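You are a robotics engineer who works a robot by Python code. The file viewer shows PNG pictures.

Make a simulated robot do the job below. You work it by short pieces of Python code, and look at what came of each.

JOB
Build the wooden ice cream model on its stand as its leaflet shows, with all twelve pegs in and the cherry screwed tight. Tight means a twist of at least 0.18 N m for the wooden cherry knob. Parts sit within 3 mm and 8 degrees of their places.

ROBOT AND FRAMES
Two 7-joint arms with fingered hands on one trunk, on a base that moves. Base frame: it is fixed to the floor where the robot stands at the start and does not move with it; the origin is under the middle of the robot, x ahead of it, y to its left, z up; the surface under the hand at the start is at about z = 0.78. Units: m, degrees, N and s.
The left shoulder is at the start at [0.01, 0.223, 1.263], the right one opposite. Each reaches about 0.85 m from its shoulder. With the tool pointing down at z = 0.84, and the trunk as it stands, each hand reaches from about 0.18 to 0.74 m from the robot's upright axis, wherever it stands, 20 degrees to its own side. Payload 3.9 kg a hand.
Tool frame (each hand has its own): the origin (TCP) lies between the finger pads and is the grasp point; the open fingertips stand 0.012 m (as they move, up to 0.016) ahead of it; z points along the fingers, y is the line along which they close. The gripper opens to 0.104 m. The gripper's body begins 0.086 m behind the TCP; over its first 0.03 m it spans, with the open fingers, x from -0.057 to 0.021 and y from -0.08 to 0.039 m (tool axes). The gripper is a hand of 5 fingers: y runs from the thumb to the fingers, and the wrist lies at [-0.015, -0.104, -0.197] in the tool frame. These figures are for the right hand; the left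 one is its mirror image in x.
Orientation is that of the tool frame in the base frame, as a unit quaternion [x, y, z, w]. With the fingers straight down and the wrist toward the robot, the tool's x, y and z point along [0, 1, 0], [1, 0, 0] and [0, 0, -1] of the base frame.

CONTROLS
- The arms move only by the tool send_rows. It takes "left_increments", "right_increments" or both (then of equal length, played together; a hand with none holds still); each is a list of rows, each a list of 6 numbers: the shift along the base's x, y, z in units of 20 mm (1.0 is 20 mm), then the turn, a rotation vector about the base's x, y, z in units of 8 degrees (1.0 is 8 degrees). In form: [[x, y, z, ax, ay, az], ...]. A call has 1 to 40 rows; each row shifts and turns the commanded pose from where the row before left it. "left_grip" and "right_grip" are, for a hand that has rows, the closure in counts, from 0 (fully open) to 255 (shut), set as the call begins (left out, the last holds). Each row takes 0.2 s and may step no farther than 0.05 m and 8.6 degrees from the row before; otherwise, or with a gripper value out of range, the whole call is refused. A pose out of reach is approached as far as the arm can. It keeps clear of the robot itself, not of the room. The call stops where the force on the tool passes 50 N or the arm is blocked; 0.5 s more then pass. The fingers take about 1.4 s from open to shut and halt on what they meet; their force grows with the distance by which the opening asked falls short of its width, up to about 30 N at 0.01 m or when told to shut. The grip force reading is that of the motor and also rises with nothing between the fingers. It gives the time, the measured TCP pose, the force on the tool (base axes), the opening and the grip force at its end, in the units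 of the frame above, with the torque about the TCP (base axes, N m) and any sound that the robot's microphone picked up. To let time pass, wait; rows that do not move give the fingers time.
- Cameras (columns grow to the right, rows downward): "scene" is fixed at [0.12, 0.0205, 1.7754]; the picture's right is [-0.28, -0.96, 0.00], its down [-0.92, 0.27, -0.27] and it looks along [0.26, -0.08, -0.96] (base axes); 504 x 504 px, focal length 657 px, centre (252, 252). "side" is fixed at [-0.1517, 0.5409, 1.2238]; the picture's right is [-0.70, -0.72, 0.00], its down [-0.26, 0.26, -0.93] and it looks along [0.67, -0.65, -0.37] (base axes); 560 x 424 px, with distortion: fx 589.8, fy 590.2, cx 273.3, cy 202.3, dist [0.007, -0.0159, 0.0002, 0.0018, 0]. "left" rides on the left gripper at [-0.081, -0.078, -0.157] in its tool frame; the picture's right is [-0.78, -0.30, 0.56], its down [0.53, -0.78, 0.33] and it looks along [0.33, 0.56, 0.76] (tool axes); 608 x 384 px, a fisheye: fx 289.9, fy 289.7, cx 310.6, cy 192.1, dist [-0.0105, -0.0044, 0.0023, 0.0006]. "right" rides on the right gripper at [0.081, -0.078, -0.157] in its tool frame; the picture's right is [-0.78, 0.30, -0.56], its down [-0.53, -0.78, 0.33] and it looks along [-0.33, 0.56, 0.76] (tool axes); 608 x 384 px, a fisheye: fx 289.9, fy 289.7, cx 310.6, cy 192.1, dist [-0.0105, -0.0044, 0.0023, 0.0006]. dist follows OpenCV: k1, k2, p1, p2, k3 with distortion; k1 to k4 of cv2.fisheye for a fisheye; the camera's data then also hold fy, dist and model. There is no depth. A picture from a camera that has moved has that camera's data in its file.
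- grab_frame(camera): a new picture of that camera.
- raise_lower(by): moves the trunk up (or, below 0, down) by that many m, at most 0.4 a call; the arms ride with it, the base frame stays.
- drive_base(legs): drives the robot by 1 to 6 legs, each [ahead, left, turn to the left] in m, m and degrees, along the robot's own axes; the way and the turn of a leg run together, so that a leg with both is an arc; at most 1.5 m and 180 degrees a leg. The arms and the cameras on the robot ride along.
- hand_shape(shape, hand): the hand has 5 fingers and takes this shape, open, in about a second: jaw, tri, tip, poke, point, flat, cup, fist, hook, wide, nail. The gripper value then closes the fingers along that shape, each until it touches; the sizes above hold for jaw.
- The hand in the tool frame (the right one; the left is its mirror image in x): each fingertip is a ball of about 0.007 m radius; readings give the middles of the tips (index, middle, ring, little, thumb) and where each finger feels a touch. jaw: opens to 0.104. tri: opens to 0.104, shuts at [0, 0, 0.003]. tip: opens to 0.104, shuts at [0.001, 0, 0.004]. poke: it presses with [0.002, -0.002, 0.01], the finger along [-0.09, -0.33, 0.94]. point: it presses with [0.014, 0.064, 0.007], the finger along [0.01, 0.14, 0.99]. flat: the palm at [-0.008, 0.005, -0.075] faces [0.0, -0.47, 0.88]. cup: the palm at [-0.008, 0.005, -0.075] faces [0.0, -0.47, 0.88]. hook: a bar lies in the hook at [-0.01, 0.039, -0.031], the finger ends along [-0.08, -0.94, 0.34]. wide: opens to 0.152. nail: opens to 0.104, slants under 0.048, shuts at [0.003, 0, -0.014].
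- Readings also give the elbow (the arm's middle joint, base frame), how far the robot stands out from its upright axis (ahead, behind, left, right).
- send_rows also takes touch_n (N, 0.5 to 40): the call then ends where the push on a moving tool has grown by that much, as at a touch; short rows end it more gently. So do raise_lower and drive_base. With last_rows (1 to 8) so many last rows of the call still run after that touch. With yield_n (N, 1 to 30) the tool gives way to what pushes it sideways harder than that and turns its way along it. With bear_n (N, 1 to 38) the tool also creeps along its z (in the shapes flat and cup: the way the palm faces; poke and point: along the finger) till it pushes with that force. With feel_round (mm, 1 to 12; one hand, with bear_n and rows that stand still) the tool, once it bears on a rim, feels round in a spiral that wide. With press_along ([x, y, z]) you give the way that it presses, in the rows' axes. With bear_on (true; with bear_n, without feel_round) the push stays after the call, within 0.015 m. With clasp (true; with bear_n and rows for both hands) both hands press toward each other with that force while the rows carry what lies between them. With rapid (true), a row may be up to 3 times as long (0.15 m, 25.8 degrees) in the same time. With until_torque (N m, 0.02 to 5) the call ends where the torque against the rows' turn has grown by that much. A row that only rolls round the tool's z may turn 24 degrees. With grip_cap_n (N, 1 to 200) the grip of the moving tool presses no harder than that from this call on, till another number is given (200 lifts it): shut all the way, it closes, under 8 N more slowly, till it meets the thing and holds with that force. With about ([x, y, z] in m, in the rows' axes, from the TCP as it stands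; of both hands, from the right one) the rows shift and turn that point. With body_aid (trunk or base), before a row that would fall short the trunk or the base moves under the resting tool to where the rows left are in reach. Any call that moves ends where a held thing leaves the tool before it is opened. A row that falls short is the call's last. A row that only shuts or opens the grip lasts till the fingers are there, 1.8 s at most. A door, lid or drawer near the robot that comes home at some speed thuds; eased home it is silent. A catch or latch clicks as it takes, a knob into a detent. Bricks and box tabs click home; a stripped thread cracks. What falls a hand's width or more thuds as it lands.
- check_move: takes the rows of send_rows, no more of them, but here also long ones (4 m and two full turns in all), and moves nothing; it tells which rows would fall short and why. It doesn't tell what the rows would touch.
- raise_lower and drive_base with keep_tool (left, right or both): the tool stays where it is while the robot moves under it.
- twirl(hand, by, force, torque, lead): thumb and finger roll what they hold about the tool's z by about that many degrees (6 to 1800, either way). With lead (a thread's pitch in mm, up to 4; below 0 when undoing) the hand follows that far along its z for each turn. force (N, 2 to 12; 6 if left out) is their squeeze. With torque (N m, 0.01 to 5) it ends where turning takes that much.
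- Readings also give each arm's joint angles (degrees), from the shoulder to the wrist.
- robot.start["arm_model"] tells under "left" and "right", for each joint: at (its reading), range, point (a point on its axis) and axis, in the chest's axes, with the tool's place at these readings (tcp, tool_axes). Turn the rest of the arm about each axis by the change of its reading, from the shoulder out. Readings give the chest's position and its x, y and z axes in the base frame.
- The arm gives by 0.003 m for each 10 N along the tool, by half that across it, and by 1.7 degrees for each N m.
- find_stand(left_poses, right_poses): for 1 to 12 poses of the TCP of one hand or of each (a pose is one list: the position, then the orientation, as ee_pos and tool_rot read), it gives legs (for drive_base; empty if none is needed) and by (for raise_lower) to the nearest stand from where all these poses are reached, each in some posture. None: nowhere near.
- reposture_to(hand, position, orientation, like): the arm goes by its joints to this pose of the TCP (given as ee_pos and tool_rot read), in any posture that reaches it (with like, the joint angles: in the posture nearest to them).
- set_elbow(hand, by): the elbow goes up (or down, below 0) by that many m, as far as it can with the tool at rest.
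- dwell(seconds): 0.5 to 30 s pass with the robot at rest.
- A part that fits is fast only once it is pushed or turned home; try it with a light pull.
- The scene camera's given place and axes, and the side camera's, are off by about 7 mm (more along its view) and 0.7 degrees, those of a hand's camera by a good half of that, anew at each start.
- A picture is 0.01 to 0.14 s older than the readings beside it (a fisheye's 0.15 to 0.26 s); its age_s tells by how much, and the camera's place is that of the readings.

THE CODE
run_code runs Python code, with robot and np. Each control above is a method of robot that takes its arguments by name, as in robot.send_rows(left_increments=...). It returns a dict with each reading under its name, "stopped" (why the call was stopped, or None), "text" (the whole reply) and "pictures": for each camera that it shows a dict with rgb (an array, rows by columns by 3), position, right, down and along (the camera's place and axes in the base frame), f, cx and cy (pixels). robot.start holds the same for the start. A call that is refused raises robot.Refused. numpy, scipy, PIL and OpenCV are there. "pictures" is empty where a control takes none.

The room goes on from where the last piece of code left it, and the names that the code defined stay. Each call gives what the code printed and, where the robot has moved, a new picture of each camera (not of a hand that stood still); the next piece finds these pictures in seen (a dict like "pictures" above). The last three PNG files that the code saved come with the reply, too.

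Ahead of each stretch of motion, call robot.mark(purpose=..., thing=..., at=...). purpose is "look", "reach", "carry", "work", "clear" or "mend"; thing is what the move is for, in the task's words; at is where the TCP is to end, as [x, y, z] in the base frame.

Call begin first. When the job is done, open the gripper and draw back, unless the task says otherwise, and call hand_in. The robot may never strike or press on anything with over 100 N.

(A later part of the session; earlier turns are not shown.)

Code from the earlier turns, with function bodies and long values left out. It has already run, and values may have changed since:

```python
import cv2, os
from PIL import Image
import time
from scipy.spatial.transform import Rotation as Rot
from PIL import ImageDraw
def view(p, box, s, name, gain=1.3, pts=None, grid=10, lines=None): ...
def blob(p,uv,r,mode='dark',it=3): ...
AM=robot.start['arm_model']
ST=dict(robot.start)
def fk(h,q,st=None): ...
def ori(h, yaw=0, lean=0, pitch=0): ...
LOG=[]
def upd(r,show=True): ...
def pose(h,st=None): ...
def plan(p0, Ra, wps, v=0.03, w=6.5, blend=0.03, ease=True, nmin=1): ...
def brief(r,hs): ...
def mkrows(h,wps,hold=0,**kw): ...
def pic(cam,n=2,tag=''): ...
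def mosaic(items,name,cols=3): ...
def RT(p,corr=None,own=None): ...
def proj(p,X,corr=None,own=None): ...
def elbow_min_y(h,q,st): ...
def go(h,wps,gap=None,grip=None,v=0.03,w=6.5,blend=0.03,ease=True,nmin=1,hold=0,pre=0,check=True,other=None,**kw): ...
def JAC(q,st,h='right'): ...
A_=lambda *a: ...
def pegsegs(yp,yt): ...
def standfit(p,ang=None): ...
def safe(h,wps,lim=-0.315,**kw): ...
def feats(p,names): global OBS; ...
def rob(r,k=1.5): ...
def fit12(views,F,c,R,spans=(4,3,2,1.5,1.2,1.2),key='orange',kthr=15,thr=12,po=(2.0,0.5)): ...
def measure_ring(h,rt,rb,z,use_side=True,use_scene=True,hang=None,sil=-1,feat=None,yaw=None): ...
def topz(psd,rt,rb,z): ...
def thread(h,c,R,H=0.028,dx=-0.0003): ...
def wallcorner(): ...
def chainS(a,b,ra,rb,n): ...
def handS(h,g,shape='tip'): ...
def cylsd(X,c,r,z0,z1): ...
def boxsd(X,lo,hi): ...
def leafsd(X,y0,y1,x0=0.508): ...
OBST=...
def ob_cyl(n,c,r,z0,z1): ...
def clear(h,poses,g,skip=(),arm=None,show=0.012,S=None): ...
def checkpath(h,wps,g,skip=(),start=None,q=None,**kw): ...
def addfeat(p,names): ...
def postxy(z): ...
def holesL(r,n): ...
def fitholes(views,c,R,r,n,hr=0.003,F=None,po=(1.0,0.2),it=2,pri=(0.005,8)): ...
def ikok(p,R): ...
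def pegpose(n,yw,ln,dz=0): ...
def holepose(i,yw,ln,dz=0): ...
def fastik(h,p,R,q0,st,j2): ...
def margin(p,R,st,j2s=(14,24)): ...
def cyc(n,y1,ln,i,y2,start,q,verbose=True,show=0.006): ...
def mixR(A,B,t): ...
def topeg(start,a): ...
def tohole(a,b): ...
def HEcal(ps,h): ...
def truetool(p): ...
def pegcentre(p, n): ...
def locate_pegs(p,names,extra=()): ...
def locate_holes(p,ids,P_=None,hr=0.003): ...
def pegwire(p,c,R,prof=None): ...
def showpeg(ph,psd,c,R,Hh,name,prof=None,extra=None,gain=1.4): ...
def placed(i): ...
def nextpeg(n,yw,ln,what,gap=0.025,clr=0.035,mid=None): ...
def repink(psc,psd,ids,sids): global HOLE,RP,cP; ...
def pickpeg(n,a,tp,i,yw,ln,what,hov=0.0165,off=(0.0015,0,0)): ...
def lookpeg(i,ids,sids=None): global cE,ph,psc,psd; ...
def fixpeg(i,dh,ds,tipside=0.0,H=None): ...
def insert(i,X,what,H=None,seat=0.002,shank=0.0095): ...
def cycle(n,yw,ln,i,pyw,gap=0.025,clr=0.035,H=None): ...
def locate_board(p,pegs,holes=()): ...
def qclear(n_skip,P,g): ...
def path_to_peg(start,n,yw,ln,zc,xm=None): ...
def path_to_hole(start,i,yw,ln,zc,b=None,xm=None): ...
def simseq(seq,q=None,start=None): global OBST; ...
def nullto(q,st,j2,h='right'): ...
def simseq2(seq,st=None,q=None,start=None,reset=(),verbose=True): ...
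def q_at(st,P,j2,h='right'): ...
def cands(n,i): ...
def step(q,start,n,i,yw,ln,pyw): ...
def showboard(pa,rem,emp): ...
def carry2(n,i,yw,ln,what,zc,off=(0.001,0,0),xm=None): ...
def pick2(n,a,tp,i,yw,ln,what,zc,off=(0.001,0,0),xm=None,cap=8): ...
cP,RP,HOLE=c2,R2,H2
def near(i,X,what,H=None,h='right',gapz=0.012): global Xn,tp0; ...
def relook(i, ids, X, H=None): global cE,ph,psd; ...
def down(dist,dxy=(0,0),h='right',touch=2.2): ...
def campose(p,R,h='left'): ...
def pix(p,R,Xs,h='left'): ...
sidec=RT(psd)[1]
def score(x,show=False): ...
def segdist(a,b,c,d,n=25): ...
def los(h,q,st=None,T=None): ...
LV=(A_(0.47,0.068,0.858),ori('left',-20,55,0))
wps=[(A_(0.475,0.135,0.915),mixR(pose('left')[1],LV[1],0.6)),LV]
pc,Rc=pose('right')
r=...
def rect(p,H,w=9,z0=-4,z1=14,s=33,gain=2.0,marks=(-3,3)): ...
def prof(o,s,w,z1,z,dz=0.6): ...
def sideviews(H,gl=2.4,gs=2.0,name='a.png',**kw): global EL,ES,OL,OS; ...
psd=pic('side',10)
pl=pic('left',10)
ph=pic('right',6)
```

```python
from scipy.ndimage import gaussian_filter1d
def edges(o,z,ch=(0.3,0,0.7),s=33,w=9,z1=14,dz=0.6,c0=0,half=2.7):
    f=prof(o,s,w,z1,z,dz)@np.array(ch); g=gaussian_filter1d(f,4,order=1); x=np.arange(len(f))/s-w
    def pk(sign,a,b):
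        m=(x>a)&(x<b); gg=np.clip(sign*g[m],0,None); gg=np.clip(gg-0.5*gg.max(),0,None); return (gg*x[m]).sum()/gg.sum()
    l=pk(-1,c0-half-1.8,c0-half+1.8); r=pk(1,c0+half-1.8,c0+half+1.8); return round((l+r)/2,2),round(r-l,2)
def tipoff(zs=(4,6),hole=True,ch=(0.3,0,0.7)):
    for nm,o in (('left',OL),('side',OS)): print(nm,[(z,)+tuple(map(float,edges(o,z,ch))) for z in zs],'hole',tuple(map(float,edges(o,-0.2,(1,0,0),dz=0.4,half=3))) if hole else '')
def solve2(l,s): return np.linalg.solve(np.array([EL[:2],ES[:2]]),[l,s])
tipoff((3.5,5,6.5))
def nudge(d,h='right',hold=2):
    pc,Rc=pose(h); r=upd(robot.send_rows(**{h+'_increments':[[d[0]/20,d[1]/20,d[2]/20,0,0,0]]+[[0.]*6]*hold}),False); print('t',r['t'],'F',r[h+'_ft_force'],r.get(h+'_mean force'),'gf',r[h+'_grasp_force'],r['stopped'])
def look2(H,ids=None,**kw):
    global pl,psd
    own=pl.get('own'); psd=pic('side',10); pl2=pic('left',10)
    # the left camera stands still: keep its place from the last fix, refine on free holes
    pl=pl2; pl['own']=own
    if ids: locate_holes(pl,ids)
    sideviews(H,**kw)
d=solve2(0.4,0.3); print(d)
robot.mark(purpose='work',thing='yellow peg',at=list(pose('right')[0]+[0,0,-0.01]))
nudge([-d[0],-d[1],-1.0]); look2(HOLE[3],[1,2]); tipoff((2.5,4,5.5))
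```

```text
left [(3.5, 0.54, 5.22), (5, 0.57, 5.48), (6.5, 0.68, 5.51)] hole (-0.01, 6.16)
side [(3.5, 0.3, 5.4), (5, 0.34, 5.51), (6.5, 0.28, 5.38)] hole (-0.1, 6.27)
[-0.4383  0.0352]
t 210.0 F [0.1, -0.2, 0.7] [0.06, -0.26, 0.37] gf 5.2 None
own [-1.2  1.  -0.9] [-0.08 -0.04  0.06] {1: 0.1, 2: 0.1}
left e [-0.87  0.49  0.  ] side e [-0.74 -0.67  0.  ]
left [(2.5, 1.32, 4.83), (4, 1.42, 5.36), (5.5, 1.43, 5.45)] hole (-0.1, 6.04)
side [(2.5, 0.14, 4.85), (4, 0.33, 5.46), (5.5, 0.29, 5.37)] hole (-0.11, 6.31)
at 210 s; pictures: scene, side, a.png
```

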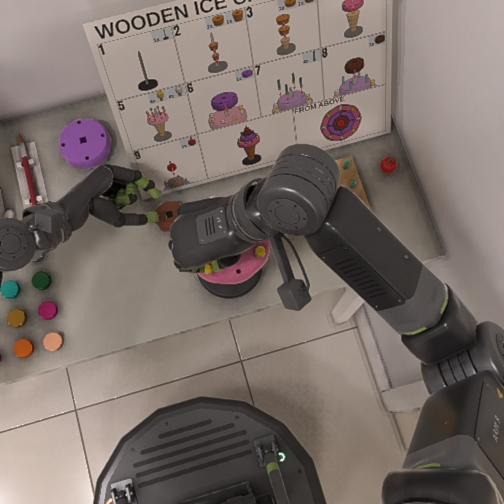

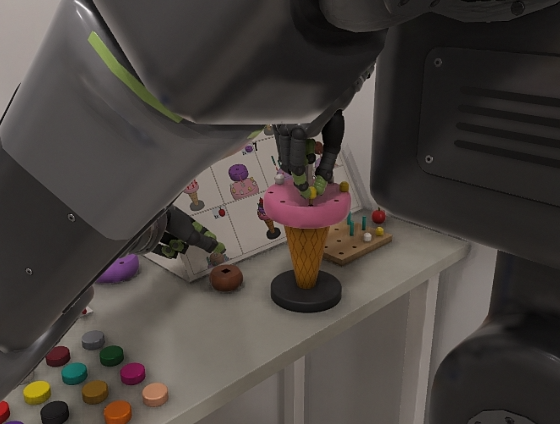

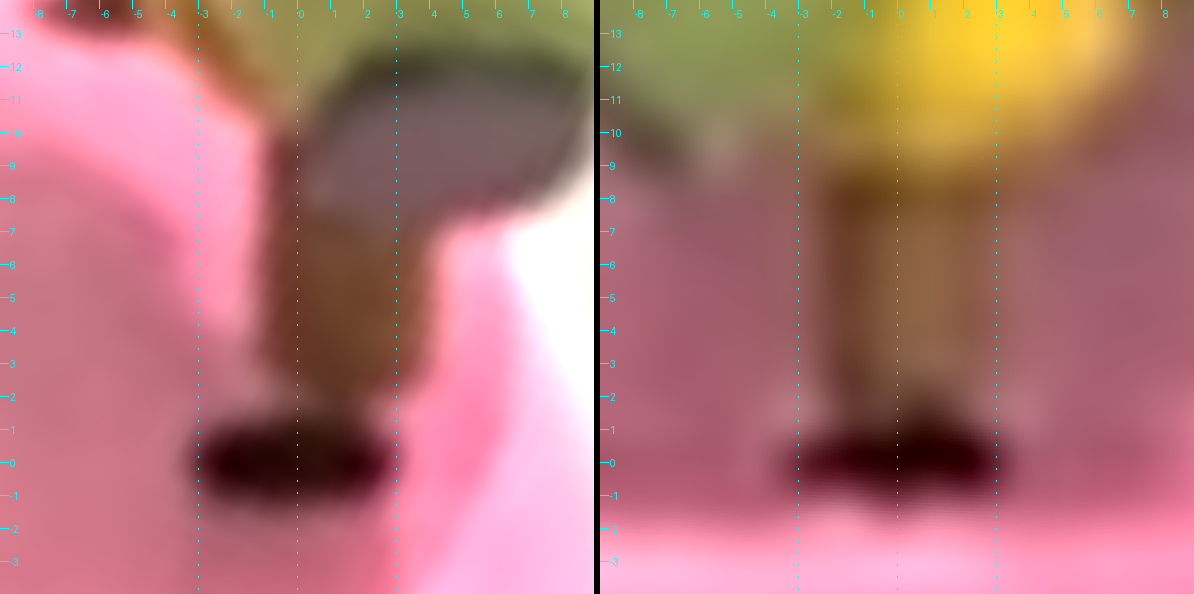

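```python
for l in LOG[-14:]:
    if 'right_ee_pos' in l:
        p_,R_=fk('right',l['right_joint angles'],l)[:2]
        print(l['t'],l['right_ee_pos'],np.round(p_,4),l['right_joint angles'],l['chest position'],l['chest axes'][2],l['left_ee_pos'],l['trunk travel left (down, up)'])
J,_,_=JAC(np.array(ST['right_joint angles']),ST); print(np.round(J[:3]*1e3*0.1,2)); print(np.round(np.linalg.pinv(J)[:,:3]*1e-3,3))
```

```text
184.8 [0.3694, 0.0311, 0.9562] [0.3682 0.0306 0.9578] [17.8, 21.2, -22.2, 125.2, 28.1, -92.6, -2.7] [-0.0617, 0.1576, 1.2635] [0.0024, -0.0001, 1.0] [0.5185, 0.1896, 0.96] [-0.378, 0.014]
189.3 [0.3901, -0.1123, 1.0012] [ 0.3883 -0.1115  1.0017] [17.6, 34.8, -1.3, 120.7, 48.2, -93.3, -7.4] [-0.0625, 0.1567, 1.2642] [0.0024, -0.0007, 1.0] [0.5186, 0.1892, 0.9599] [-0.378, 0.014]
190.5 [0.3901, -0.1121, 1.0016] [ 0.3883 -0.1115  1.0025] [18.7, 19.6, 8.4, 120.7, 38.4, -104.6, -19.4] [-0.0625, 0.1569, 1.2643] [0.0025, -0.0005, 1.0] [0.5184, 0.1892, 0.9599] [-0.378, 0.014]
193.0 [0.4008, -0.1749, 0.83] [ 0.3989 -0.1749  0.8324] [4.6, 20.3, 12.0, 98.4, 40.0, -75.3, -33.2] [-0.0627, 0.1568, 1.2643] [0.0023, -0.0007, 1.0] [0.5186, 0.1891, 0.9599] [-0.378, 0.014]
194.5 [0.4033, -0.1738, 0.8064] [ 0.4015 -0.1739  0.8081] [4.4, 19.5, 10.9, 94.7, 39.2, -71.6, -35.1] [-0.0627, 0.1568, 1.2643] [0.0023, -0.0006, 1.0] [0.5187, 0.1892, 0.9599] [-0.378, 0.014]
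195.6 [0.4031, -0.1741, 0.8065] [ 0.4014 -0.1732  0.8087] [4.4, 19.5, 10.9, 94.8, 39.3, -71.7, -35.1] [-0.0627, 0.1568, 1.2643] [0.0023, -0.0007, 1.0] [0.5186, 0.1892, 0.9599] [-0.378, 0.014]
199.5 [0.33, 0.0165, 0.9694] [0.3299 0.0159 0.9707] [25.2, 34.1, -21.9, 116.7, 72.0, -92.2, -36.3] [-0.061, 0.1575, 1.263] [0.0026, -0.0004, 1.0] [0.5186, 0.1895, 0.9599] [-0.378, 0.014]
200.4 [0.3317, 0.0148, 0.9628] [0.3307 0.0155 0.9644] [24.6, 34.1, -22.1, 116.1, 71.6, -91.5, -37.1] [-0.061, 0.1575, 1.263] [0.0026, -0.0005, 1.0] [0.5185, 0.1893, 0.9599] [-0.378, 0.014]
201.6 [0.3329, 0.015, 0.9609] [0.331  0.015  0.9622] [24.4, 34.2, -22.2, 115.9, 71.5, -91.2, -37.4] [-0.061, 0.1575, 1.263] [0.0026, -0.0005, 1.0] [0.5186, 0.1892, 0.9599] [-0.377, 0.014]
202.1 [0.3335, 0.0155, 0.9631] [0.3321 0.016  0.963 ] [24.7, 34.0, -22.3, 115.7, 71.5, -91.3, -37.3] [-0.061, 0.1575, 1.263] [0.0026, -0.0005, 1.0] [0.5186, 0.1893, 0.9599] [-0.377, 0.014]
203.1 [0.332, 0.0159, 0.9616] [0.3326 0.0157 0.962 ] [24.6, 34.0, -22.3, 115.6, 71.4, -91.2, -37.5] [-0.0608, 0.1575, 1.263] [0.0028, -0.0005, 1.0] [0.5187, 0.1892, 0.9598] [-0.377, 0.014]
204.0 [0.3318, 0.0158, 0.9618] [0.3325 0.0149 0.9619] [24.6, 34.1, -22.3, 115.6, 71.4, -91.2, -37.5] [-0.061, 0.1575, 1.263] [0.0026, -0.0005, 1.0] [0.5185, 0.1894, 0.9599] [-0.377, 0.014]
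209.4 [0.3294, 0.0139, 0.963] [0.3294 0.015  0.9635] [24.4, 34.3, -22.2, 116.3, 71.6, -91.3, -37.1] [-0.0611, 0.1571, 1.263] [0.0025, -0.0008, 1.0] [0.4691, 0.0683, 0.8591] [-0.377, 0.014]
210.0 [0.3296, 0.0139, 0.9629] [0.3295 0.0148 0.9631] [24.4, 34.3, -22.2, 116.2, 71.6, -91.3, -37.1] [-0.0612, 0.1571, 1.263] [0.0025, -0.0008, 1.0] [0.4692, 0.0685, 0.8588] [-0.377, 0.014]
[[ 0.52  0.06  0.4  -0.21 -0.27  0.27 -0.06]
 [-0.   -0.73 -0.28  0.26  0.24  0.25  0.03]
 [ 0.61 -0.13  0.39  0.35  0.13  0.13  0.02]]
[[ 0.143  0.063  0.113]
 [-0.067 -0.119  0.003]
 [-0.044 -0.117  0.03 ]
 [-0.214  0.016  0.063]
 [-0.001 -0.115  0.078]
 [-0.014 -0.002 -0.11 ]
 [-0.088  0.114  0.119]]
at 210 s; pictures: none, as the robot has not moved
```

```python
r=upd(robot.dwell(seconds=0.6),False); print(r['right_ee_pos'],r['right_joint angles'],r['right_fingertips'],r['right_grasp_force'])
look2(HOLE[3],[1,2]); tipoff((2.5,4,5.5))
ph2=pic('right',6); locate_holes(ph,[2,4]); locate_holes(ph2,[2,4]); print(truetool(ph)[0],truetool(ph2)[0])
mosaic([(p,(297,242),18,1.6,dict(grid=5)) for p in (ph,ph2)],'b.png',2)
```

```text
[0.3296, 0.0139, 0.9629] [24.4, 34.3, -22.2, 116.2, 71.6, -91.3, -37.1] [[0.0008, 0.0094, 0.0029], [-0.0083, -0.0012, -0.0567], [-0.0254, -0.0055, -0.0647], [-0.0374, -0.0061, -0.0698], [0.0015, -0.0107, 0.0025]] 4.8
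own [-1.2  0.9 -1.1] [-0.07 -0.03  0.07] {1: 0.1, 2: 0.1}
left e [-0.87  0.49  0.  ] side e [-0.74 -0.67  0.  ]
left [(2.5, 1.27, 4.65), (4, 1.42, 5.36), (5.5, 1.4, 5.43)] hole (-0.18, 6.23)
side [(2.5, 0.14, 4.84), (4, 0.28, 5.46), (5.5, 0.3, 5.42)] hole (-0.11, 6.27)
own [-1.1  0.7  0.5] [ 0.08 -0.32 -0.24] {2: 0.6, 4: 1.0}
own [-1.5  0.1 -0.1] [ 0.06 -0.23 -0.08] {2: 2.8, 4: 0.1}
[0.3297 0.0143 0.9604] [0.3294 0.0143 0.9608]
at 211 s; pictures: scene, side, a.png, b.png
```

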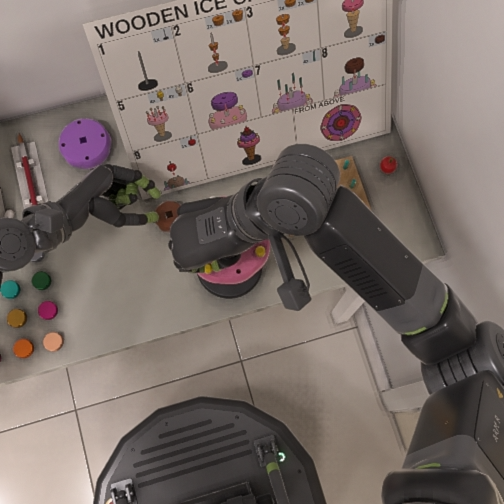

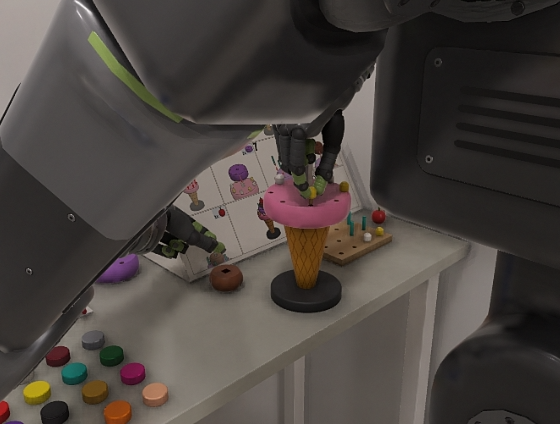

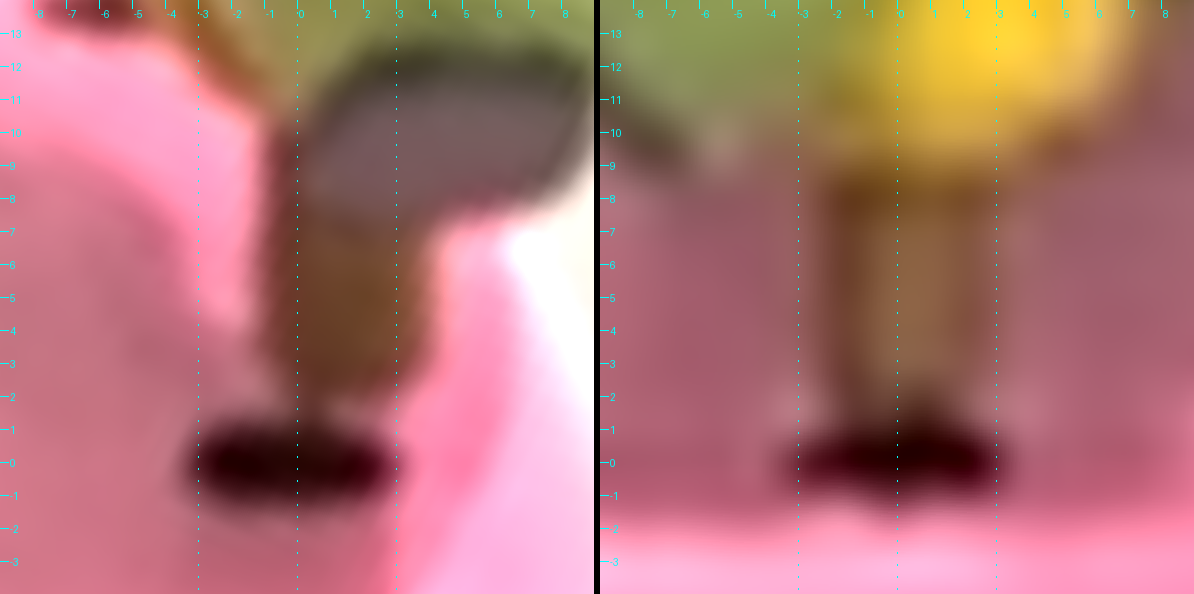

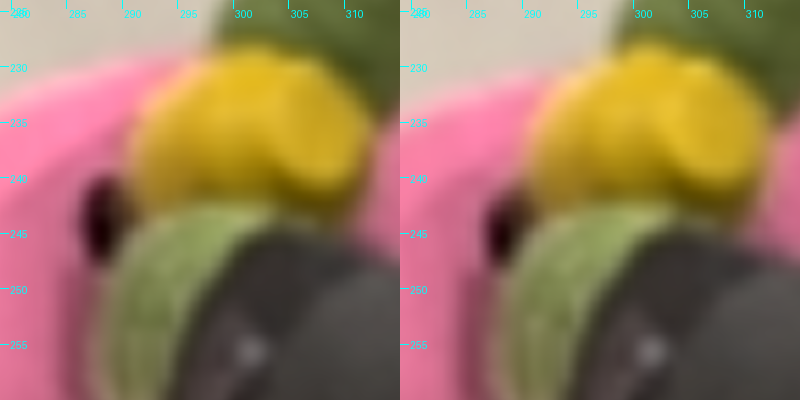

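```python
def rowsmm(L,h='right',**kw):
    r=upd(robot.send_rows(**{h+'_increments':[[d[0]/20,d[1]/20,d[2]/20,0,0,0] for d in L]},**kw),False); print('t',r['t'],r[h+'_ee_pos'],r[h+'_joint angles'],'F',r[h+'_ft_force'],r.get(h+'_mean force'),'gf',r[h+'_grasp_force'],r['stopped']); return r
def reapproach(c,dz=0,u=(0,1),h='right',up=6,side=4):
    u=np.array(u,float)*side
    return rowsmm([[c[0]-u[0],c[1]-u[1],up+dz],[0,0,0],[u[0]/2,u[1]/2,-up/3],[u[0]/2,u[1]/2,-up/3],[0,0,-up/3],[0,0,0],[0,0,0]],h)
d=solve2(1.35+0.12,0.28+0.1); print(d)
reapproach(-d*0.6); look2(HOLE[3],[1,2]); tipoff((2.5,4,5.5))
```

```text
[-1.2399  0.7948]
t 212.1 [0.3318, 0.016, 0.9607] [24.5, 34.3, -22.3, 115.8, 71.6, -91.1, -37.4] F [0.1, 0.1, 0.4] [-0.43, -0.05, 0.11] gf 5.0 None
own [-0.8  1.  -1.1] [-0.08 -0.    0.06] {1: 0.1, 2: 0.1}
left e [-0.87  0.49  0.  ] side e [-0.74 -0.67  0.  ]
left [(2.5, 0.2, 5.23), (4, 0.26, 5.39), (5.5, 0.34, 5.5)] hole (-0.16, 6.31)
side [(2.5, -0.88, 5.11), (4, -0.95, 5.35), (5.5, -0.9, 5.37)] hole (-0.07, 6.26)
at 212 s; pictures: scene, side, a.png
```

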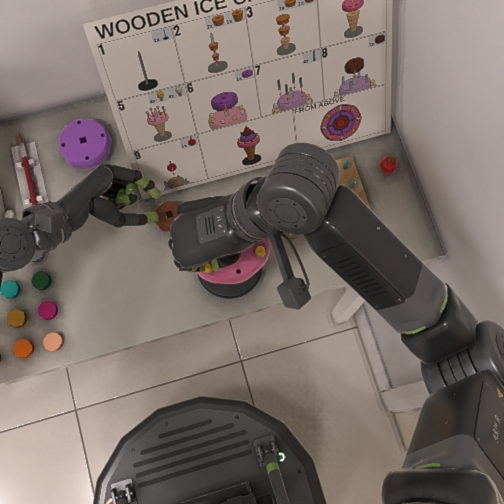

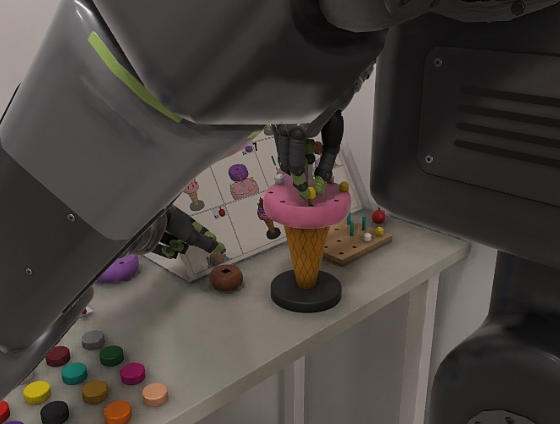

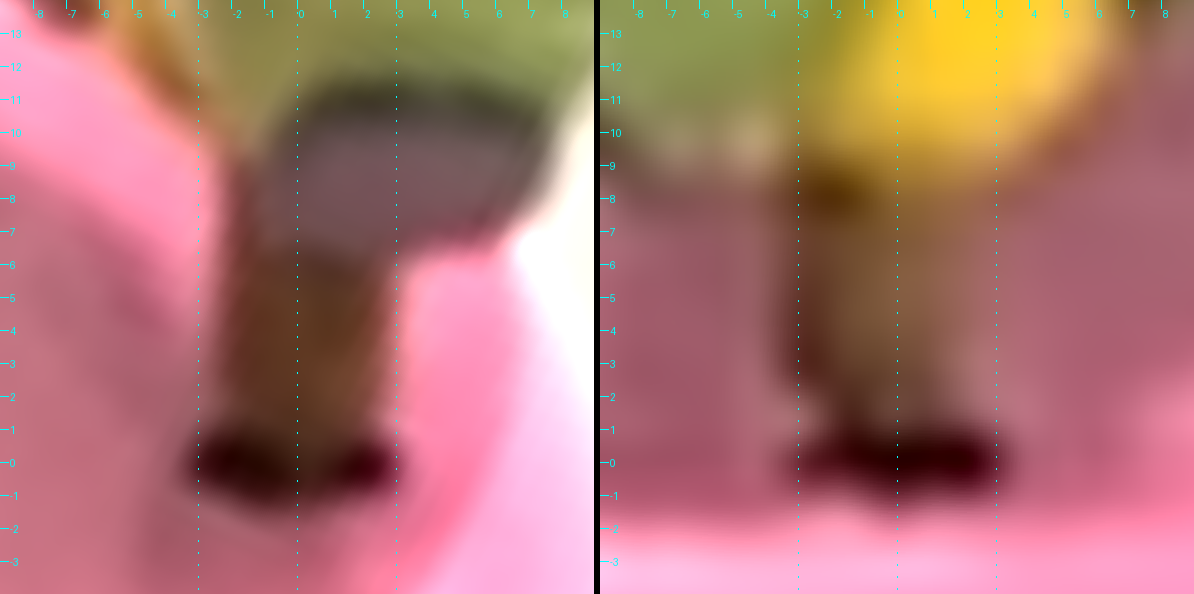

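```python
d=solve2(0.3,-0.83); print(d)
reapproach(-d); look2(HOLE[3],[1,2]); tipoff((2.5,4,5.5))
```

```text
[0.212 0.999]
t 213.6 [0.331, 0.014, 0.9609] [24.4, 34.6, -22.2, 115.9, 71.8, -91.0, -37.4] F [-0.4, 0.7, -0.2] [0.46, 0.29, -0.26] gf 5.1 None
own [-0.8  1.  -1.1] [-0.08 -0.    0.06] {1: 0.1, 2: 0.1}
left e [-0.87  0.49  0.  ] side e [-0.74 -0.67  0.  ]
left [(2.5, 0.32, 4.56), (4, 0.26, 5.36), (5.5, 0.33, 5.48)] hole (-0.19, 6.28)
side [(2.5, 0.48, 5.2), (4, 0.5, 5.48), (5.5, 0.52, 5.38)] hole (-0.08, 6.28)
at 214 s; pictures: scene, right, side, a.png
```

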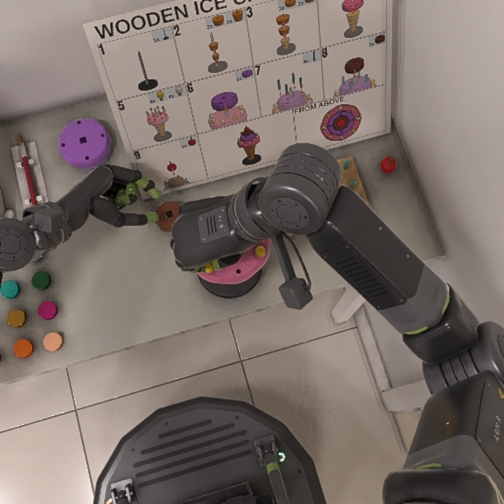

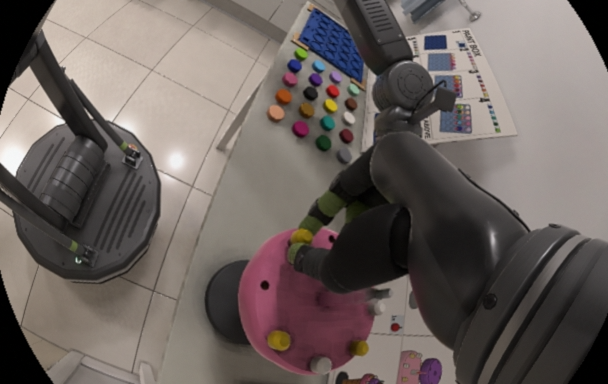

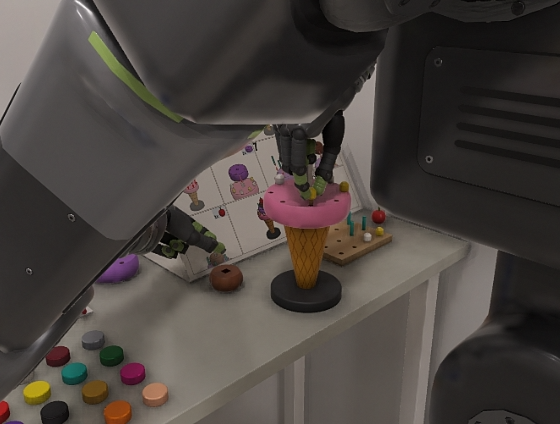

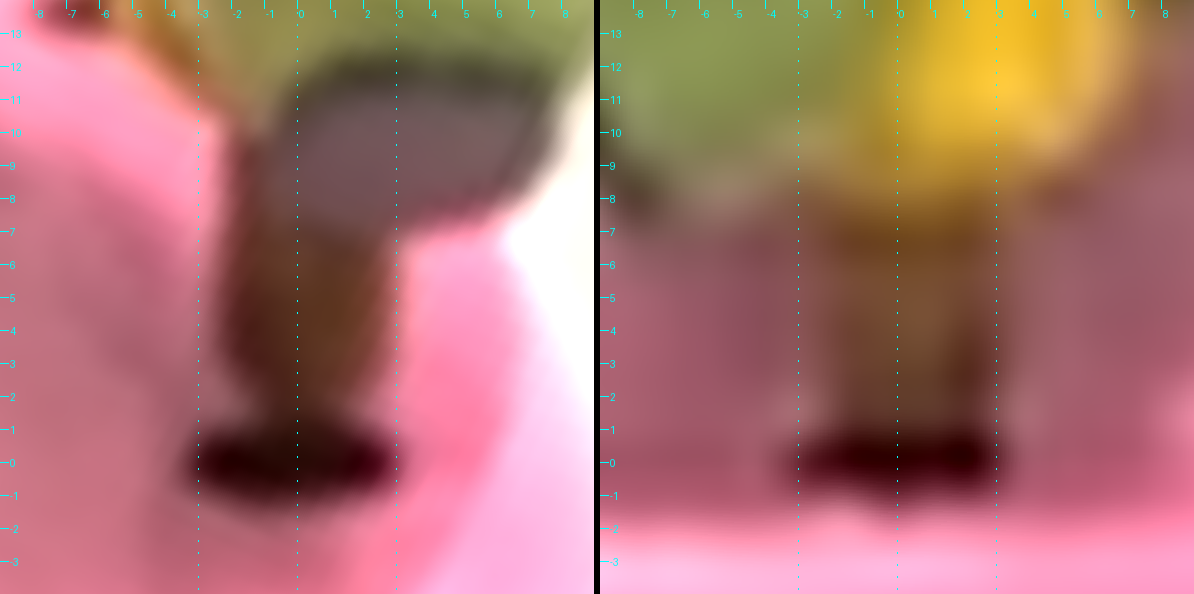

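```python
d=solve2(0.35,0.57); print(d)
r=rowsmm([[-d[0]/2,-d[1]/2,-0.4]]*2+[[0,0,-0.45]]*6,touch_n=1.3); look2(HOLE[3],[1,2]); tipoff((1.5,2.5,4),hole=False)
```

```text
[-0.541  -0.2528]
t 215.7 [0.3313, 0.014, 0.9583] [24.3, 34.4, -22.4, 115.6, 71.6, -90.8, -37.7] F [-0.4, 1.6, -0.2] None gf 4.7 None
own [-1.1  1.1 -1.1] [-0.11 -0.03  0.03] {1: 0.1, 2: 0.1}
left e [-0.87  0.49  0.  ] side e [-0.74 -0.67  0.  ]
left [(1.5, -0.47, 5.61), (2.5, -0.32, 5.23), (4, -0.52, 4.71)] hole 
side [(1.5, -0.82, 5.36), (2.5, -0.88, 5.31), (4, -0.91, 5.3)] hole
at 216 s; pictures: scene, side, a.png
```

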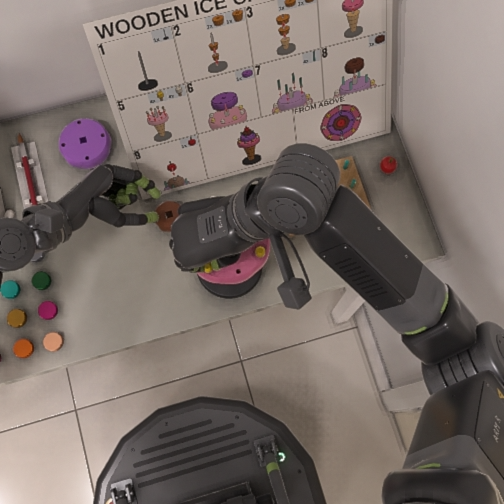

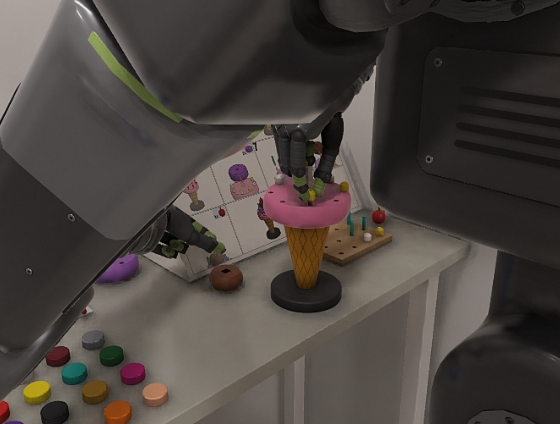

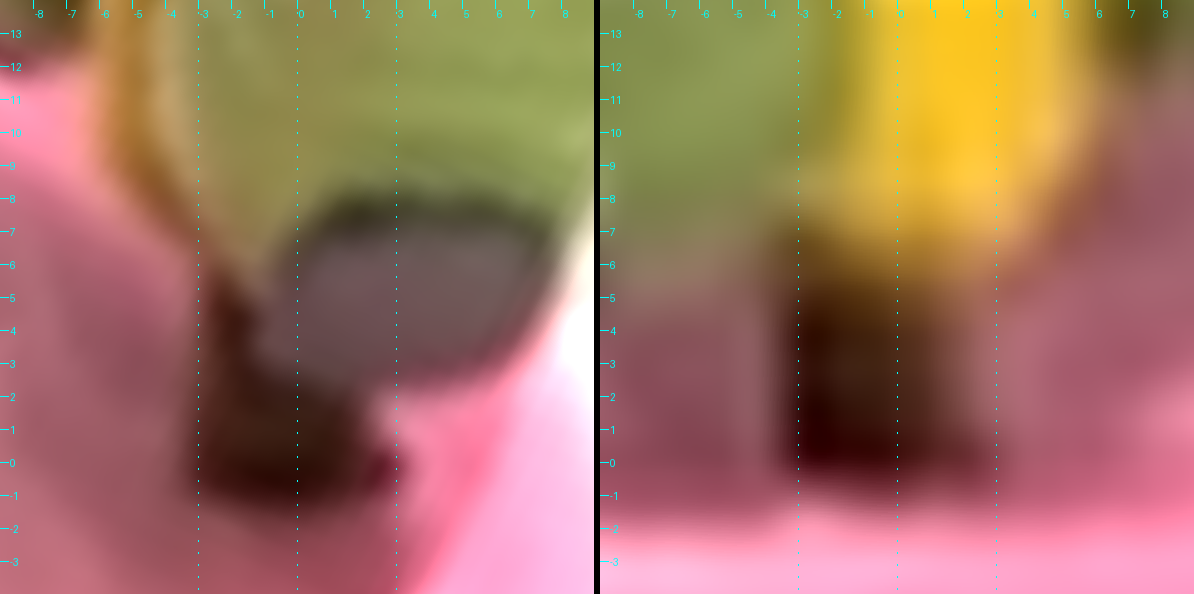

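```python
d=solve2(-0.3,-0.75)*0.7; print(d)
r=rowsmm([[-d[0]/2,-d[1]/2,-0.4]]*2+[[0,0,-0.6]]*8,touch_n=1.6); look2(HOLE[3],[1,2],z0=-4,z1=18)
```

```text
[0.4184 0.3204]
t 218.1 [0.3307, 0.0126, 0.953] [23.4, 34.6, -22.5, 115.4, 71.2, -90.0, -38.5] F [0.3, 0.6, -0.3] None gf 4.7 None
own [-1.2  0.8 -0.6] [ 0.01 -0.03  0.13] {1: 0.1, 2: 0.1}
left e [-0.87  0.49  0.  ] side e [-0.74 -0.67  0.  ]
at 218 s; pictures: scene, right, side, a.png
```

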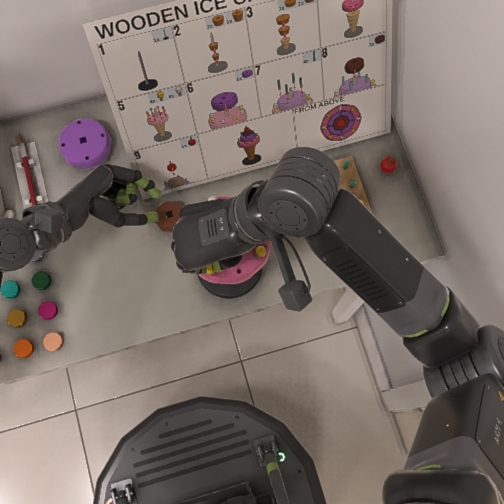

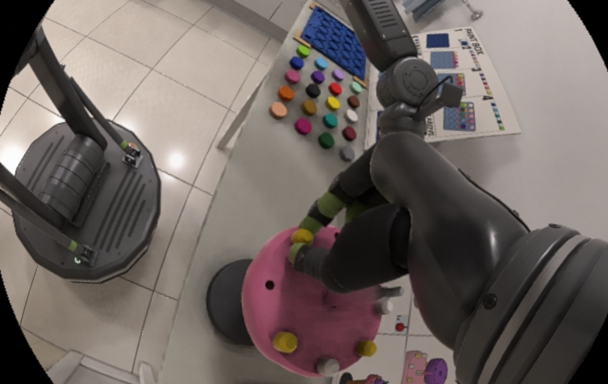

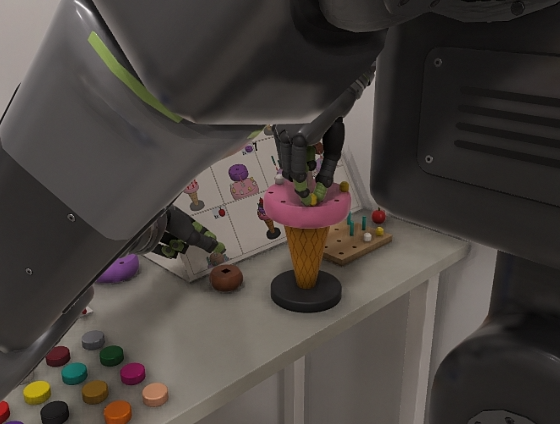

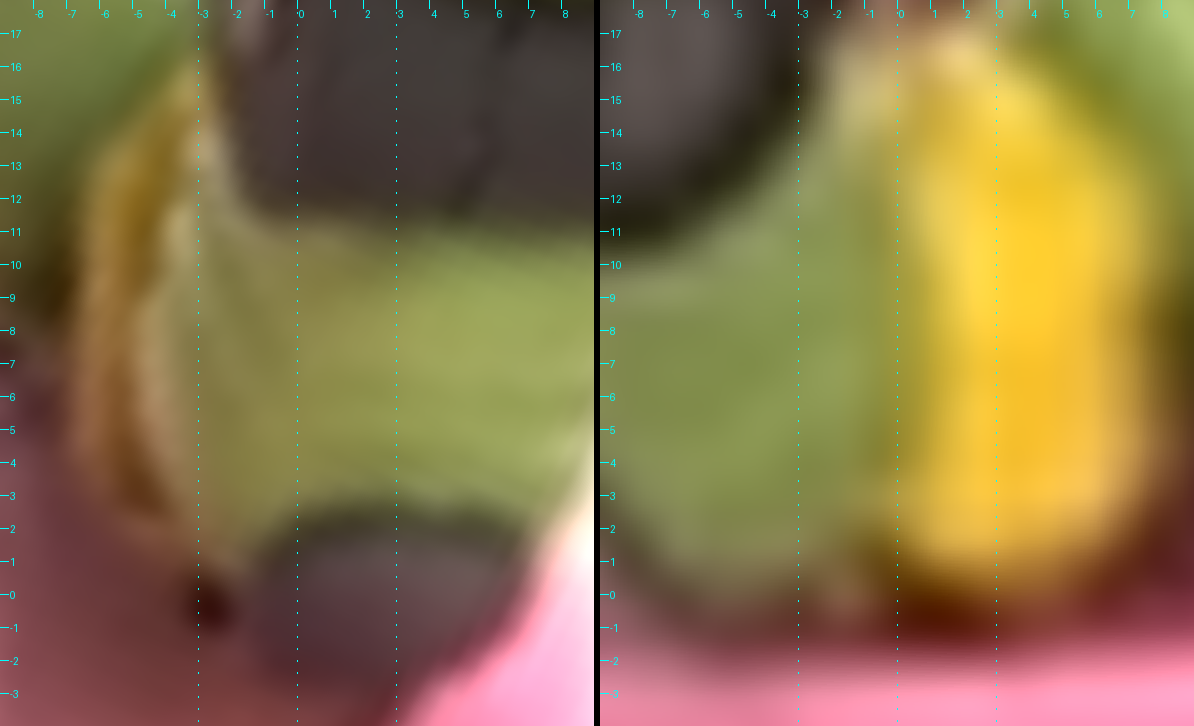

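```python
def sim(h,wps,q=None,st=None,start=None,j2min=12.5,verbose=True,**kw):
    st=st or ST; q=np.array(st[h+'_joint angles'] if q is None else q,float); lo,hi=np.array(AM[h]['range']).T
    p0,Ra=start or pose(h,st); out=[]; kw.setdefault('v',0.015)
    for p,R in plan(p0,Ra,wps,**kw):
        for it in range(2):
            J,a,B=JAC(q,st,h); e=np.concatenate([p-a,Rot.from_matrix(R@B.T).as_rotvec()]); q=q+np.linalg.pinv(J)@e
            lim=j2min if q[0]<25 else j2min-(q[0]-25)*0.6
            if q[1]<lim:
                n=np.linalg.svd(J)[2][-1]
                if abs(n[1])>0.1: q=q+n*(lim-q[1])/n[1]
            if q[5]<-100:
                n=np.linalg.svd(J)[2][-1]
                if abs(n[5])>0.1: q=q+n*np.clip((-100-q[5])/n[5],-3,3)
        pts=fk(h,q,st)[2]; out.append((q.copy(),pts,elbow_min_y(h,q,st)))
    Q=np.array([o[0] for o in out]); i=int(np.argmin([o[2] for o in out]))
    if verbose: print('sim end q',np.round(q),'elbow',np.round(out[-1][1][3],3),'| min elbow edge y %.3f at x %.2f'%(out[i][2],out[i][1][3][0]),'min wrist y %.3f'%min(o[1][5][1] for o in out),'limit margin',np.round(np.minimum(Q-lo,hi-Q).min(0)).astype(int))
    return q,out
placed(3)
def otherhand(h='left',g=0.025):
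    S,N=handS(h,g); p,R=pose(h); C=S[:,:3]@R.T+p; rad=S[:,3]
    OBST['hand']=lambda X:(np.linalg.norm(X[:,None]-C[None],axis=2)-rad).min(1)
otherhand()
pc,Rc=pose('right'); a=pegpose('w4',32,-20)
# out over the near side of the post, low
up=[(pc+[0,0,0.03],Rc)]
qu,o=checkpath('right',up,0.023,skip=('pink',))
for j2 in (22,18,14):
  q1=nullto(qu,ST,j2); print('j2',j2,np.round(q1))
  wps=[(A_(0.315,-0.03,0.99),ori('right',80,-12)),(A_(0.335,-0.1,0.985),ori('right',65,-18)),(A_(0.39,-0.195,0.93),ori('right',40,-20)),(a[0]+[0,0,0.07],a[1]),a]
  q2,o=checkpath('right',wps,0.023,skip=('w4','board','pink'),blend=0.015,start=up[0],q=q1)
  e=holepose(4,80,-20,0.001); b=holepose(4,80,-20,0.0185)
  w2=[(a[0]+[0,0,0.04],a[1]),(A_(0.385,-0.19,0.93),ori('right',42,-20)),(A_(0.33,-0.1,0.985),ori('right',68,-20)),(b[0]+[0,-0.012,0.014],b[1]),b,e]
  q3,o=checkpath('right',w2,0.01,skip=('w4','board','pink'),blend=0.012,start=a,q=q2)
```

```text
sim end q [ 27.  35. -21. 117.  74. -93. -35.] elbow [ 0.116 -0.246  1.027] | min elbow edge y -0.320 at x 0.12 min wrist y -0.094 limit margin [ 90  58 125  27  90  22 134]
   clear: [('peg3', 2.9, 'itip', 0)]
j2 22 [  23.   22.  -10.  117.   65. -106.  -40.]
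sim end q [ -3.  24.   6. 100.  32. -58. -42.] elbow [-0.017 -0.202  0.965] | min elbow edge y -0.334 at x 0.02 min wrist y -0.220 limit margin [ 63  47 135  14  96  12 128]
   clear: [('g3', 11.7, 'itip', 36)]
sim end q [  4.  33.  -8. 131.  56. -85. -51.] elbow [ 0.016 -0.241  0.989] | min elbow edge y -0.340 at x 0.01 min wrist y -0.220 limit margin [ 63  47 137  11 103  27 121]
   clear: [('peg3', 9.6, 'index', 36), ('post', 10.0, 'curled', 36)]
j2 18 [  22.   18.   -7.  117.   62. -110.  -42.]
sim end q [ -2.  23.   7. 100.  32. -59. -43.] elbow [-0.016 -0.197  0.963] | min elbow edge y -0.328 at x 0.02 min wrist y -0.220 limit margin [ 64  45 137  14  97   8 128]
   clear: [('g3', 11.7, 'itip', 36)]
sim end q [  4.  32.  -7. 131.  56. -86. -52.] elbow [ 0.016 -0.236  0.985] | min elbow edge y -0.334 at x 0.01 min wrist y -0.220 limit margin [ 64  46 137  11 103  25 120]
   clear: [('peg3', 9.6, 'index', 36), ('post', 10.0, 'curled', 36)]
j2 14 [  22.   14.   -4.  117.   59. -114.  -44.]
sim end q [ -2.  22.   8. 100.  31. -59. -44.] elbow [-0.015 -0.192  0.96 ] | min elbow edge y -0.321 at x 0.02 min wrist y -0.220 limit margin [ 64  41 136  14  98   4 127]
   clear: [('g3', 11.7, 'itip', 36)]
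sim end q [  4.  30.  -6. 131.  55. -87. -53.] elbow [ 0.015 -0.229  0.982] | min elbow edge y -0.328 at x 0.01 min wrist y -0.220 limit margin [ 64  45 136  11 104  24 119]
   clear: [('peg3', 9.6, 'index', 36), ('post', 10.0, 'curled', 36)]
at 218 s; pictures: none, as the robot has not moved
```

```python
def ev(wps,start,q,g,skip):
    q2,o=sim('right',wps,q=q,start=start,verbose=False,v=0.025,blend=0.015); lo,hi=np.array(AM['right']['range']).T; Q=np.array([x[0] for x in o])
    cl=clear('right',plan(*start,wps,v=0.015,blend=0.015)[1:-3],g,skip,show=0)
    return q2,min(k[2] for k in o),np.minimum(Q-lo,hi-Q).min(),cl
rng=np.random.default_rng(0); t0=time.time(); best=[]
def mk1(x): return [(A_(*x[:3]),ori('right',*x[3:6])),(A_(*x[6:9]),ori('right',*x[9:12])),(a[0]+[0,0,0.07],a[1]),(a[0]+[0,0,0.028],a[1])]
def opt(mk,x0,sd,start,q,g,skip,n=150):
    def f(x):
        w=mk(x); q2,e,m,cl=ev(w,start,q,g,skip); return max(0,-0.29-e)*300+max(0,8-m)*1+max(0,0.014-cl)*1500+len(plan(*start,w,v=0.028))*0.15,(np.round(q2),round(e,3),round(m),round(cl,4))
    x=np.array(x0,float); c,inf=f(x)
    for k in range(n):
        y=x+rng.normal(size=len(x))*sd*(rng.random(len(x))<0.4); c2,i2=f(y)
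        if c2<c: x,c,inf=y,c2,i2
    print(round(c,1),inf,np.round(x,3).tolist()); return x
sd=np.array([0.01]*3+[8,5,5]+[0.01]*3+[8,5,5])
x1=opt(mk1,[0.315,-0.02,1.0,60,-10,0,0.35,-0.11,0.99,20,-20,0],sd,up[0],qu,0.023,('w4','board','pink'))
def mk2(x): return [(a[0]+[0,0,0.04],a[1]),(A_(*x[:3]),ori('right',*x[3:6])),(A_(*x[6:9]),ori('right',*x[9:12])),(b[0]+[0,-0.008,0.01],b[1]),b]
q1=nullto([-3,26,5,100,32,-57,-40],ST,14)
x2=opt(mk2,[0.38,-0.17,0.95,32,-20,0,0.33,-0.08,0.99,55,-20,0],sd,a,q1,0.01,('w4','board','pink'))
print(time.time()-t0)
```

```text
18.8 (array([ -3.,  35.,  -1., 104.,  34., -57., -30.]), np.float64(-0.344), 17, np.float64(0.0152)) [0.333, -0.046, 1.013, 52.448, 0.919, -25.366, 0.381, -0.099, 0.968, 41.378, -5.939, -13.927]
2.1 (array([  6.,  21.,  -0., 132.,  53., -98., -56.]), np.float64(-0.265), 10, np.float64(0.0167)) [0.377, -0.173, 0.955, 43.104, -30.789, -3.381, 0.33, -0.088, 0.99, 62.605, -20.0, 0.0]
17.673100471496582
at 218 s; pictures: none, as the robot has not moved
```

```python
for M in [(A_(0.355,-0.08,1.0),ori('right',40,0,-18)),(A_(0.37,-0.1,0.99),ori('right',30,0,-15)),(A_(0.37,-0.11,0.985),ori('right',20,0,-10))]:
    w1=[(pc+[0,0,0.032],Rc),(A_(0.328,-0.03,1.012),ori('right',58,0,-15)),M]
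    q2,o=checkpath('right',w1,0.023,skip=('pink',),blend=0.015)
    q3=nullto(q2,ST,17); print(np.round(q3))
    w2=[(A_(0.392,-0.185,0.935),ori('right',32,-15,-3)),(a[0]+[0,0,0.07],a[1]),a]
    q4,o=checkpath('right',w2,0.023,skip=('w4','board','pink'),blend=0.015,start=M,q=q3)
    q5,o=checkpath('right',mk2([0.38,-0.175,0.955,38,-24,0,0.33,-0.088,0.99,62,-20,0])+[e],0.01,skip=('w4','board','pink'),blend=0.015,start=a,q=q4); print()
```

```text
sim end q [ -2.  37.   9. 128.  64. -71. -19.] elbow [-0.01  -0.264  1.002] | min elbow edge y -0.347 at x 0.03 min wrist y -0.194 limit margin [ 64  58 125  16  90  23 134]
   clear: [('peg3', 3.0, 'itip', 0)]
[  4.  17.  19. 128.  57. -90. -30.]
sim end q [ -2.  19.  10. 100.  30. -61. -47.] elbow [-0.013 -0.178  0.955] | min elbow edge y -0.269 at x 0.01 min wrist y -0.218 limit margin [ 64  40 128  16 108  25 125]
   clear: [('g3', 11.7, 'itip', 25)]
sim end q [  3.  26.  -3. 131.  54. -91. -56.] elbow [ 0.014 -0.206  0.969] | min elbow edge y -0.291 at x 0.02 min wrist y -0.218 limit margin [ 64  43 136  10 108  20 116]
   clear: [('peg3', 9.6, 'index', 36), ('post', 10.0, 'curled', 36)]

sim end q [ -0.  36.   8. 127.  53. -72. -10.] elbow [-0.005 -0.259  0.999] | min elbow edge y -0.347 at x 0.02 min wrist y -0.189 limit margin [ 66  58 125  16  90  23 134]
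   clear: [('peg3', 3.0, 'itip', 0), ('post', 11.6, 'itip', 10)]
[  4.  17.  17. 127.  47. -88. -23.]
sim end q [ -2.  21.   9. 100.  31. -60. -46.] elbow [-0.014 -0.184  0.957] | min elbow edge y -0.276 at x 0.01 min wrist y -0.218 limit margin [ 64  40 130  17 117  27 126]
   clear: [('g3', 11.7, 'itip', 23)]
sim end q [  3.  27.  -4. 131.  54. -90. -55.] elbow [ 0.014 -0.213  0.973] | min elbow edge y -0.299 at x 0.02 min wrist y -0.218 limit margin [ 64  44 136  10 107  21 117]
   clear: [('peg3', 9.6, 'index', 36), ('post', 10.0, 'curled', 36)]

sim end q [  2.  35.   5. 129.  43. -78.   2.] elbow [ 0.006 -0.256  0.998] | min elbow edge y -0.347 at x 0.02 min wrist y -0.174 limit margin [ 68  58 125  14  90  23 134]
   clear: [('peg3', 3.0, 'itip', 0)]
[  5.  17.  14. 129.  36. -91. -13.]
sim end q [ -2.  22.   8. 100.  31. -60. -44.] elbow [-0.015 -0.191  0.96 ] | min elbow edge y -0.284 at x 0.01 min wrist y -0.218 limit margin [ 64  41 133  15 126  24 128]
   clear: [('g3', 11.7, 'itip', 22)]
sim end q [  4.  29.  -5. 131.  55. -88. -54.] elbow [ 0.015 -0.221  0.977] | min elbow edge y -0.308 at x 0.02 min wrist y -0.218 limit margin [ 64  45 137  10 107  23 118]
   clear: [('peg3', 9.6, 'index', 36), ('post', 10.0, 'curled', 36)]
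at 218 s; pictures: none, as the robot has not moved
```

```python
upP=(pc+[0,-0.003,0.034],ori('right',78,0,-9))
qu,o=checkpath('right',[(pc+[0,0,0.018],Rc),upP],0.023,skip=('pink',),blend=0.008)
for j2 in (20,16):
    q1=nullto(qu,ST,j2); print(np.round(q1))
    w1=[(A_(0.328,-0.035,1.01),ori('right',60,-3,-18)),(A_(0.36,-0.1,0.99),ori('right',42,-8,-16)),(A_(0.392,-0.185,0.935),ori('right',34,-17,-4)),(a[0]+[0,0,0.07],a[1]),(a[0]+[0,0,0.028],a[1])]
    q4,o=checkpath('right',w1+[a],0.023,skip=('w4','board','pink'),blend=0.015,start=upP,q=q1)
    q5,o=checkpath('right',mk2([0.38,-0.175,0.955,38,-24,0,0.33,-0.088,0.99,62,-20,0])+[e],0.01,skip=('w4','board','pink'),blend=0.015,start=a,q=q4); print()
```

```text
sim end q [ 20.  36. -14. 118.  78. -87. -38.] elbow [ 0.087 -0.253  1.017] | min elbow edge y -0.327 at x 0.09 min wrist y -0.125 limit margin [ 86  58 125  26  86  24 134]
   clear: [('peg3', 3.0, 'itip', 0)]
[  17.   20.   -2.  118.   68. -103.  -43.]
sim end q [ -2.  20.  10. 100.  31. -61. -46.] elbow [-0.014 -0.182  0.957] | min elbow edge y -0.276 at x 0.01 min wrist y -0.218 limit margin [ 64  43 130  15  94  15 126]
   clear: [('g3', 11.7, 'itip', 36)]
sim end q [  3.  27.  -4. 131.  54. -90. -55.] elbow [ 0.014 -0.211  0.972] | min elbow edge y -0.297 at x 0.02 min wrist y -0.218 limit margin [ 64  44 136  10 107  21 117]
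   clear: [('peg3', 9.6, 'index', 36), ('post', 10.0, 'curled', 36)]

[  17.   16.    1.  118.   66. -107.  -44.]
sim end q [ -2.  19.  11. 100.  30. -61. -47.] elbow [-0.013 -0.176  0.954] | min elbow edge y -0.269 at x 0.01 min wrist y -0.218 limit margin [ 64  42 129  15  95  12 125]
   clear: [('g3', 11.7, 'itip', 36)]
sim end q [  3.  25.  -3. 131.  53. -91. -56.] elbow [ 0.014 -0.203  0.968] | min elbow edge y -0.289 at x 0.02 min wrist y -0.218 limit margin [ 64  42 135  10 108  20 116]
   clear: [('peg3', 9.6, 'index', 36), ('post', 10.0, 'curled', 36)]
at 218 s; pictures: none, as the robot has not moved
```

```python
pc,Rc=pose('right')
robot.mark(purpose='clear',thing='yellow peg',at=list(pc+[0,0,0.028]))
go('right',[(pc+[0,0,0.028],Rc)],gap=0.023,pre=2,v=0.014)
q=np.array(ST['right_joint angles']); dz=fk('right',nullto(q,ST,19),ST)[2][3][2]-fk('right',q,ST)[2][3][2]; print(dz)
robot.mark(purpose='reach',thing='white peg',at=list(a[0]))
r=upd(robot.set_elbow(hand='right',by=float(dz)),False); brief(r,['right'])
w1=[(A_(0.327,0.005,1.0),ori('right',75,0,-10))]+w1
q4,o=checkpath('right',w1+[a],0.023,skip=('w4','board','pink'),blend=0.015); assert min(k[2] for k in o)>-0.305
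go('right',w1,v=0.028,blend=0.015,hold=3)
pa=pic('right',3); psc=pic('scene',3); psd=pic('side',3)
showboard(pa,['y4','w4'],['y1','y2','w1','w3','w2','y3'])
repink(psc,psd,[1,2,4],[1,2,4])
for i in (0,3,5,6,7): placed(i)
```

```text
t 220.8 right [0.3305 0.0136 0.9808] yaw/lean/pitch [81.63 -0.2  -0.36] F [0.1, -0.8, 1.0] T [0.0, 0.0, 0.03] gap 0.0223 gf 0.0 
   q [26.6, 35.0, -21.7, 117.3, 73.6, -92.9, -35.1] elbow [0.1139, -0.2484, 1.0253] stopped None
   > right joints allow a turn about the tool's z of: [90.0, -170.0]
   > stops so far: 1
-0.045457751056878104
t 221.8 right [0.3293 0.0133 0.9794] yaw/lean/pitch [81.74  0.03 -0.46] F [-0.5, -0.6, 0.0] T [0.01, -0.01, -0.02] gap 0.0223 gf 0.0 
   q [21.8, 18.1, -7.2, 117.1, 62.3, -110.1, -42.2] elbow [0.1131, -0.1668, 0.9837] stopped None
   > stops so far: 1
sim end q [ -2.  22.   8. 100.  31. -60. -44.] elbow [-0.015 -0.19   0.96 ] | min elbow edge y -0.285 at x 0.00 min wrist y -0.218 limit margin [ 64  44 131  15  93   9 128]
   clear: [('g3', 11.7, 'itip', 37)]
t 225.8 right [ 0.4026 -0.209   0.8337] yaw/lean/pitch [ 32.05 -19.85   0.2 ] F [0.7, 0.0, -0.8] T [0.01, -0.02, 0.02] gap 0.0223 gf 0.1 
   q [-1.2, 23.0, 9.2, 104.3, 31.3, -65.1, -42.1] elbow [-0.0107, -0.1979, 0.9605] stopped None
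   > left_mean force: [-0.38, 0.13, 0.08]
   > right_mean force: [-0.16, -0.13, -0.65]
   > right joints allow a turn about the tool's z of: [50.0, -190.0]
   > stops so far: 1
c [ 0.3679 -0.0192  0.9389] yaw,tiltY,tiltX [ 3.87 -0.04  0.2 ] sd [0.18 0.14 0.35 0.56 0.39 0.21] own [0. 0. 0. 0. 0. 0.] err [[0.1, 0.0, 0.1], [0.0, 0.2, 0.1]]
at 226 s; pictures: scene, right, side, a.png
```

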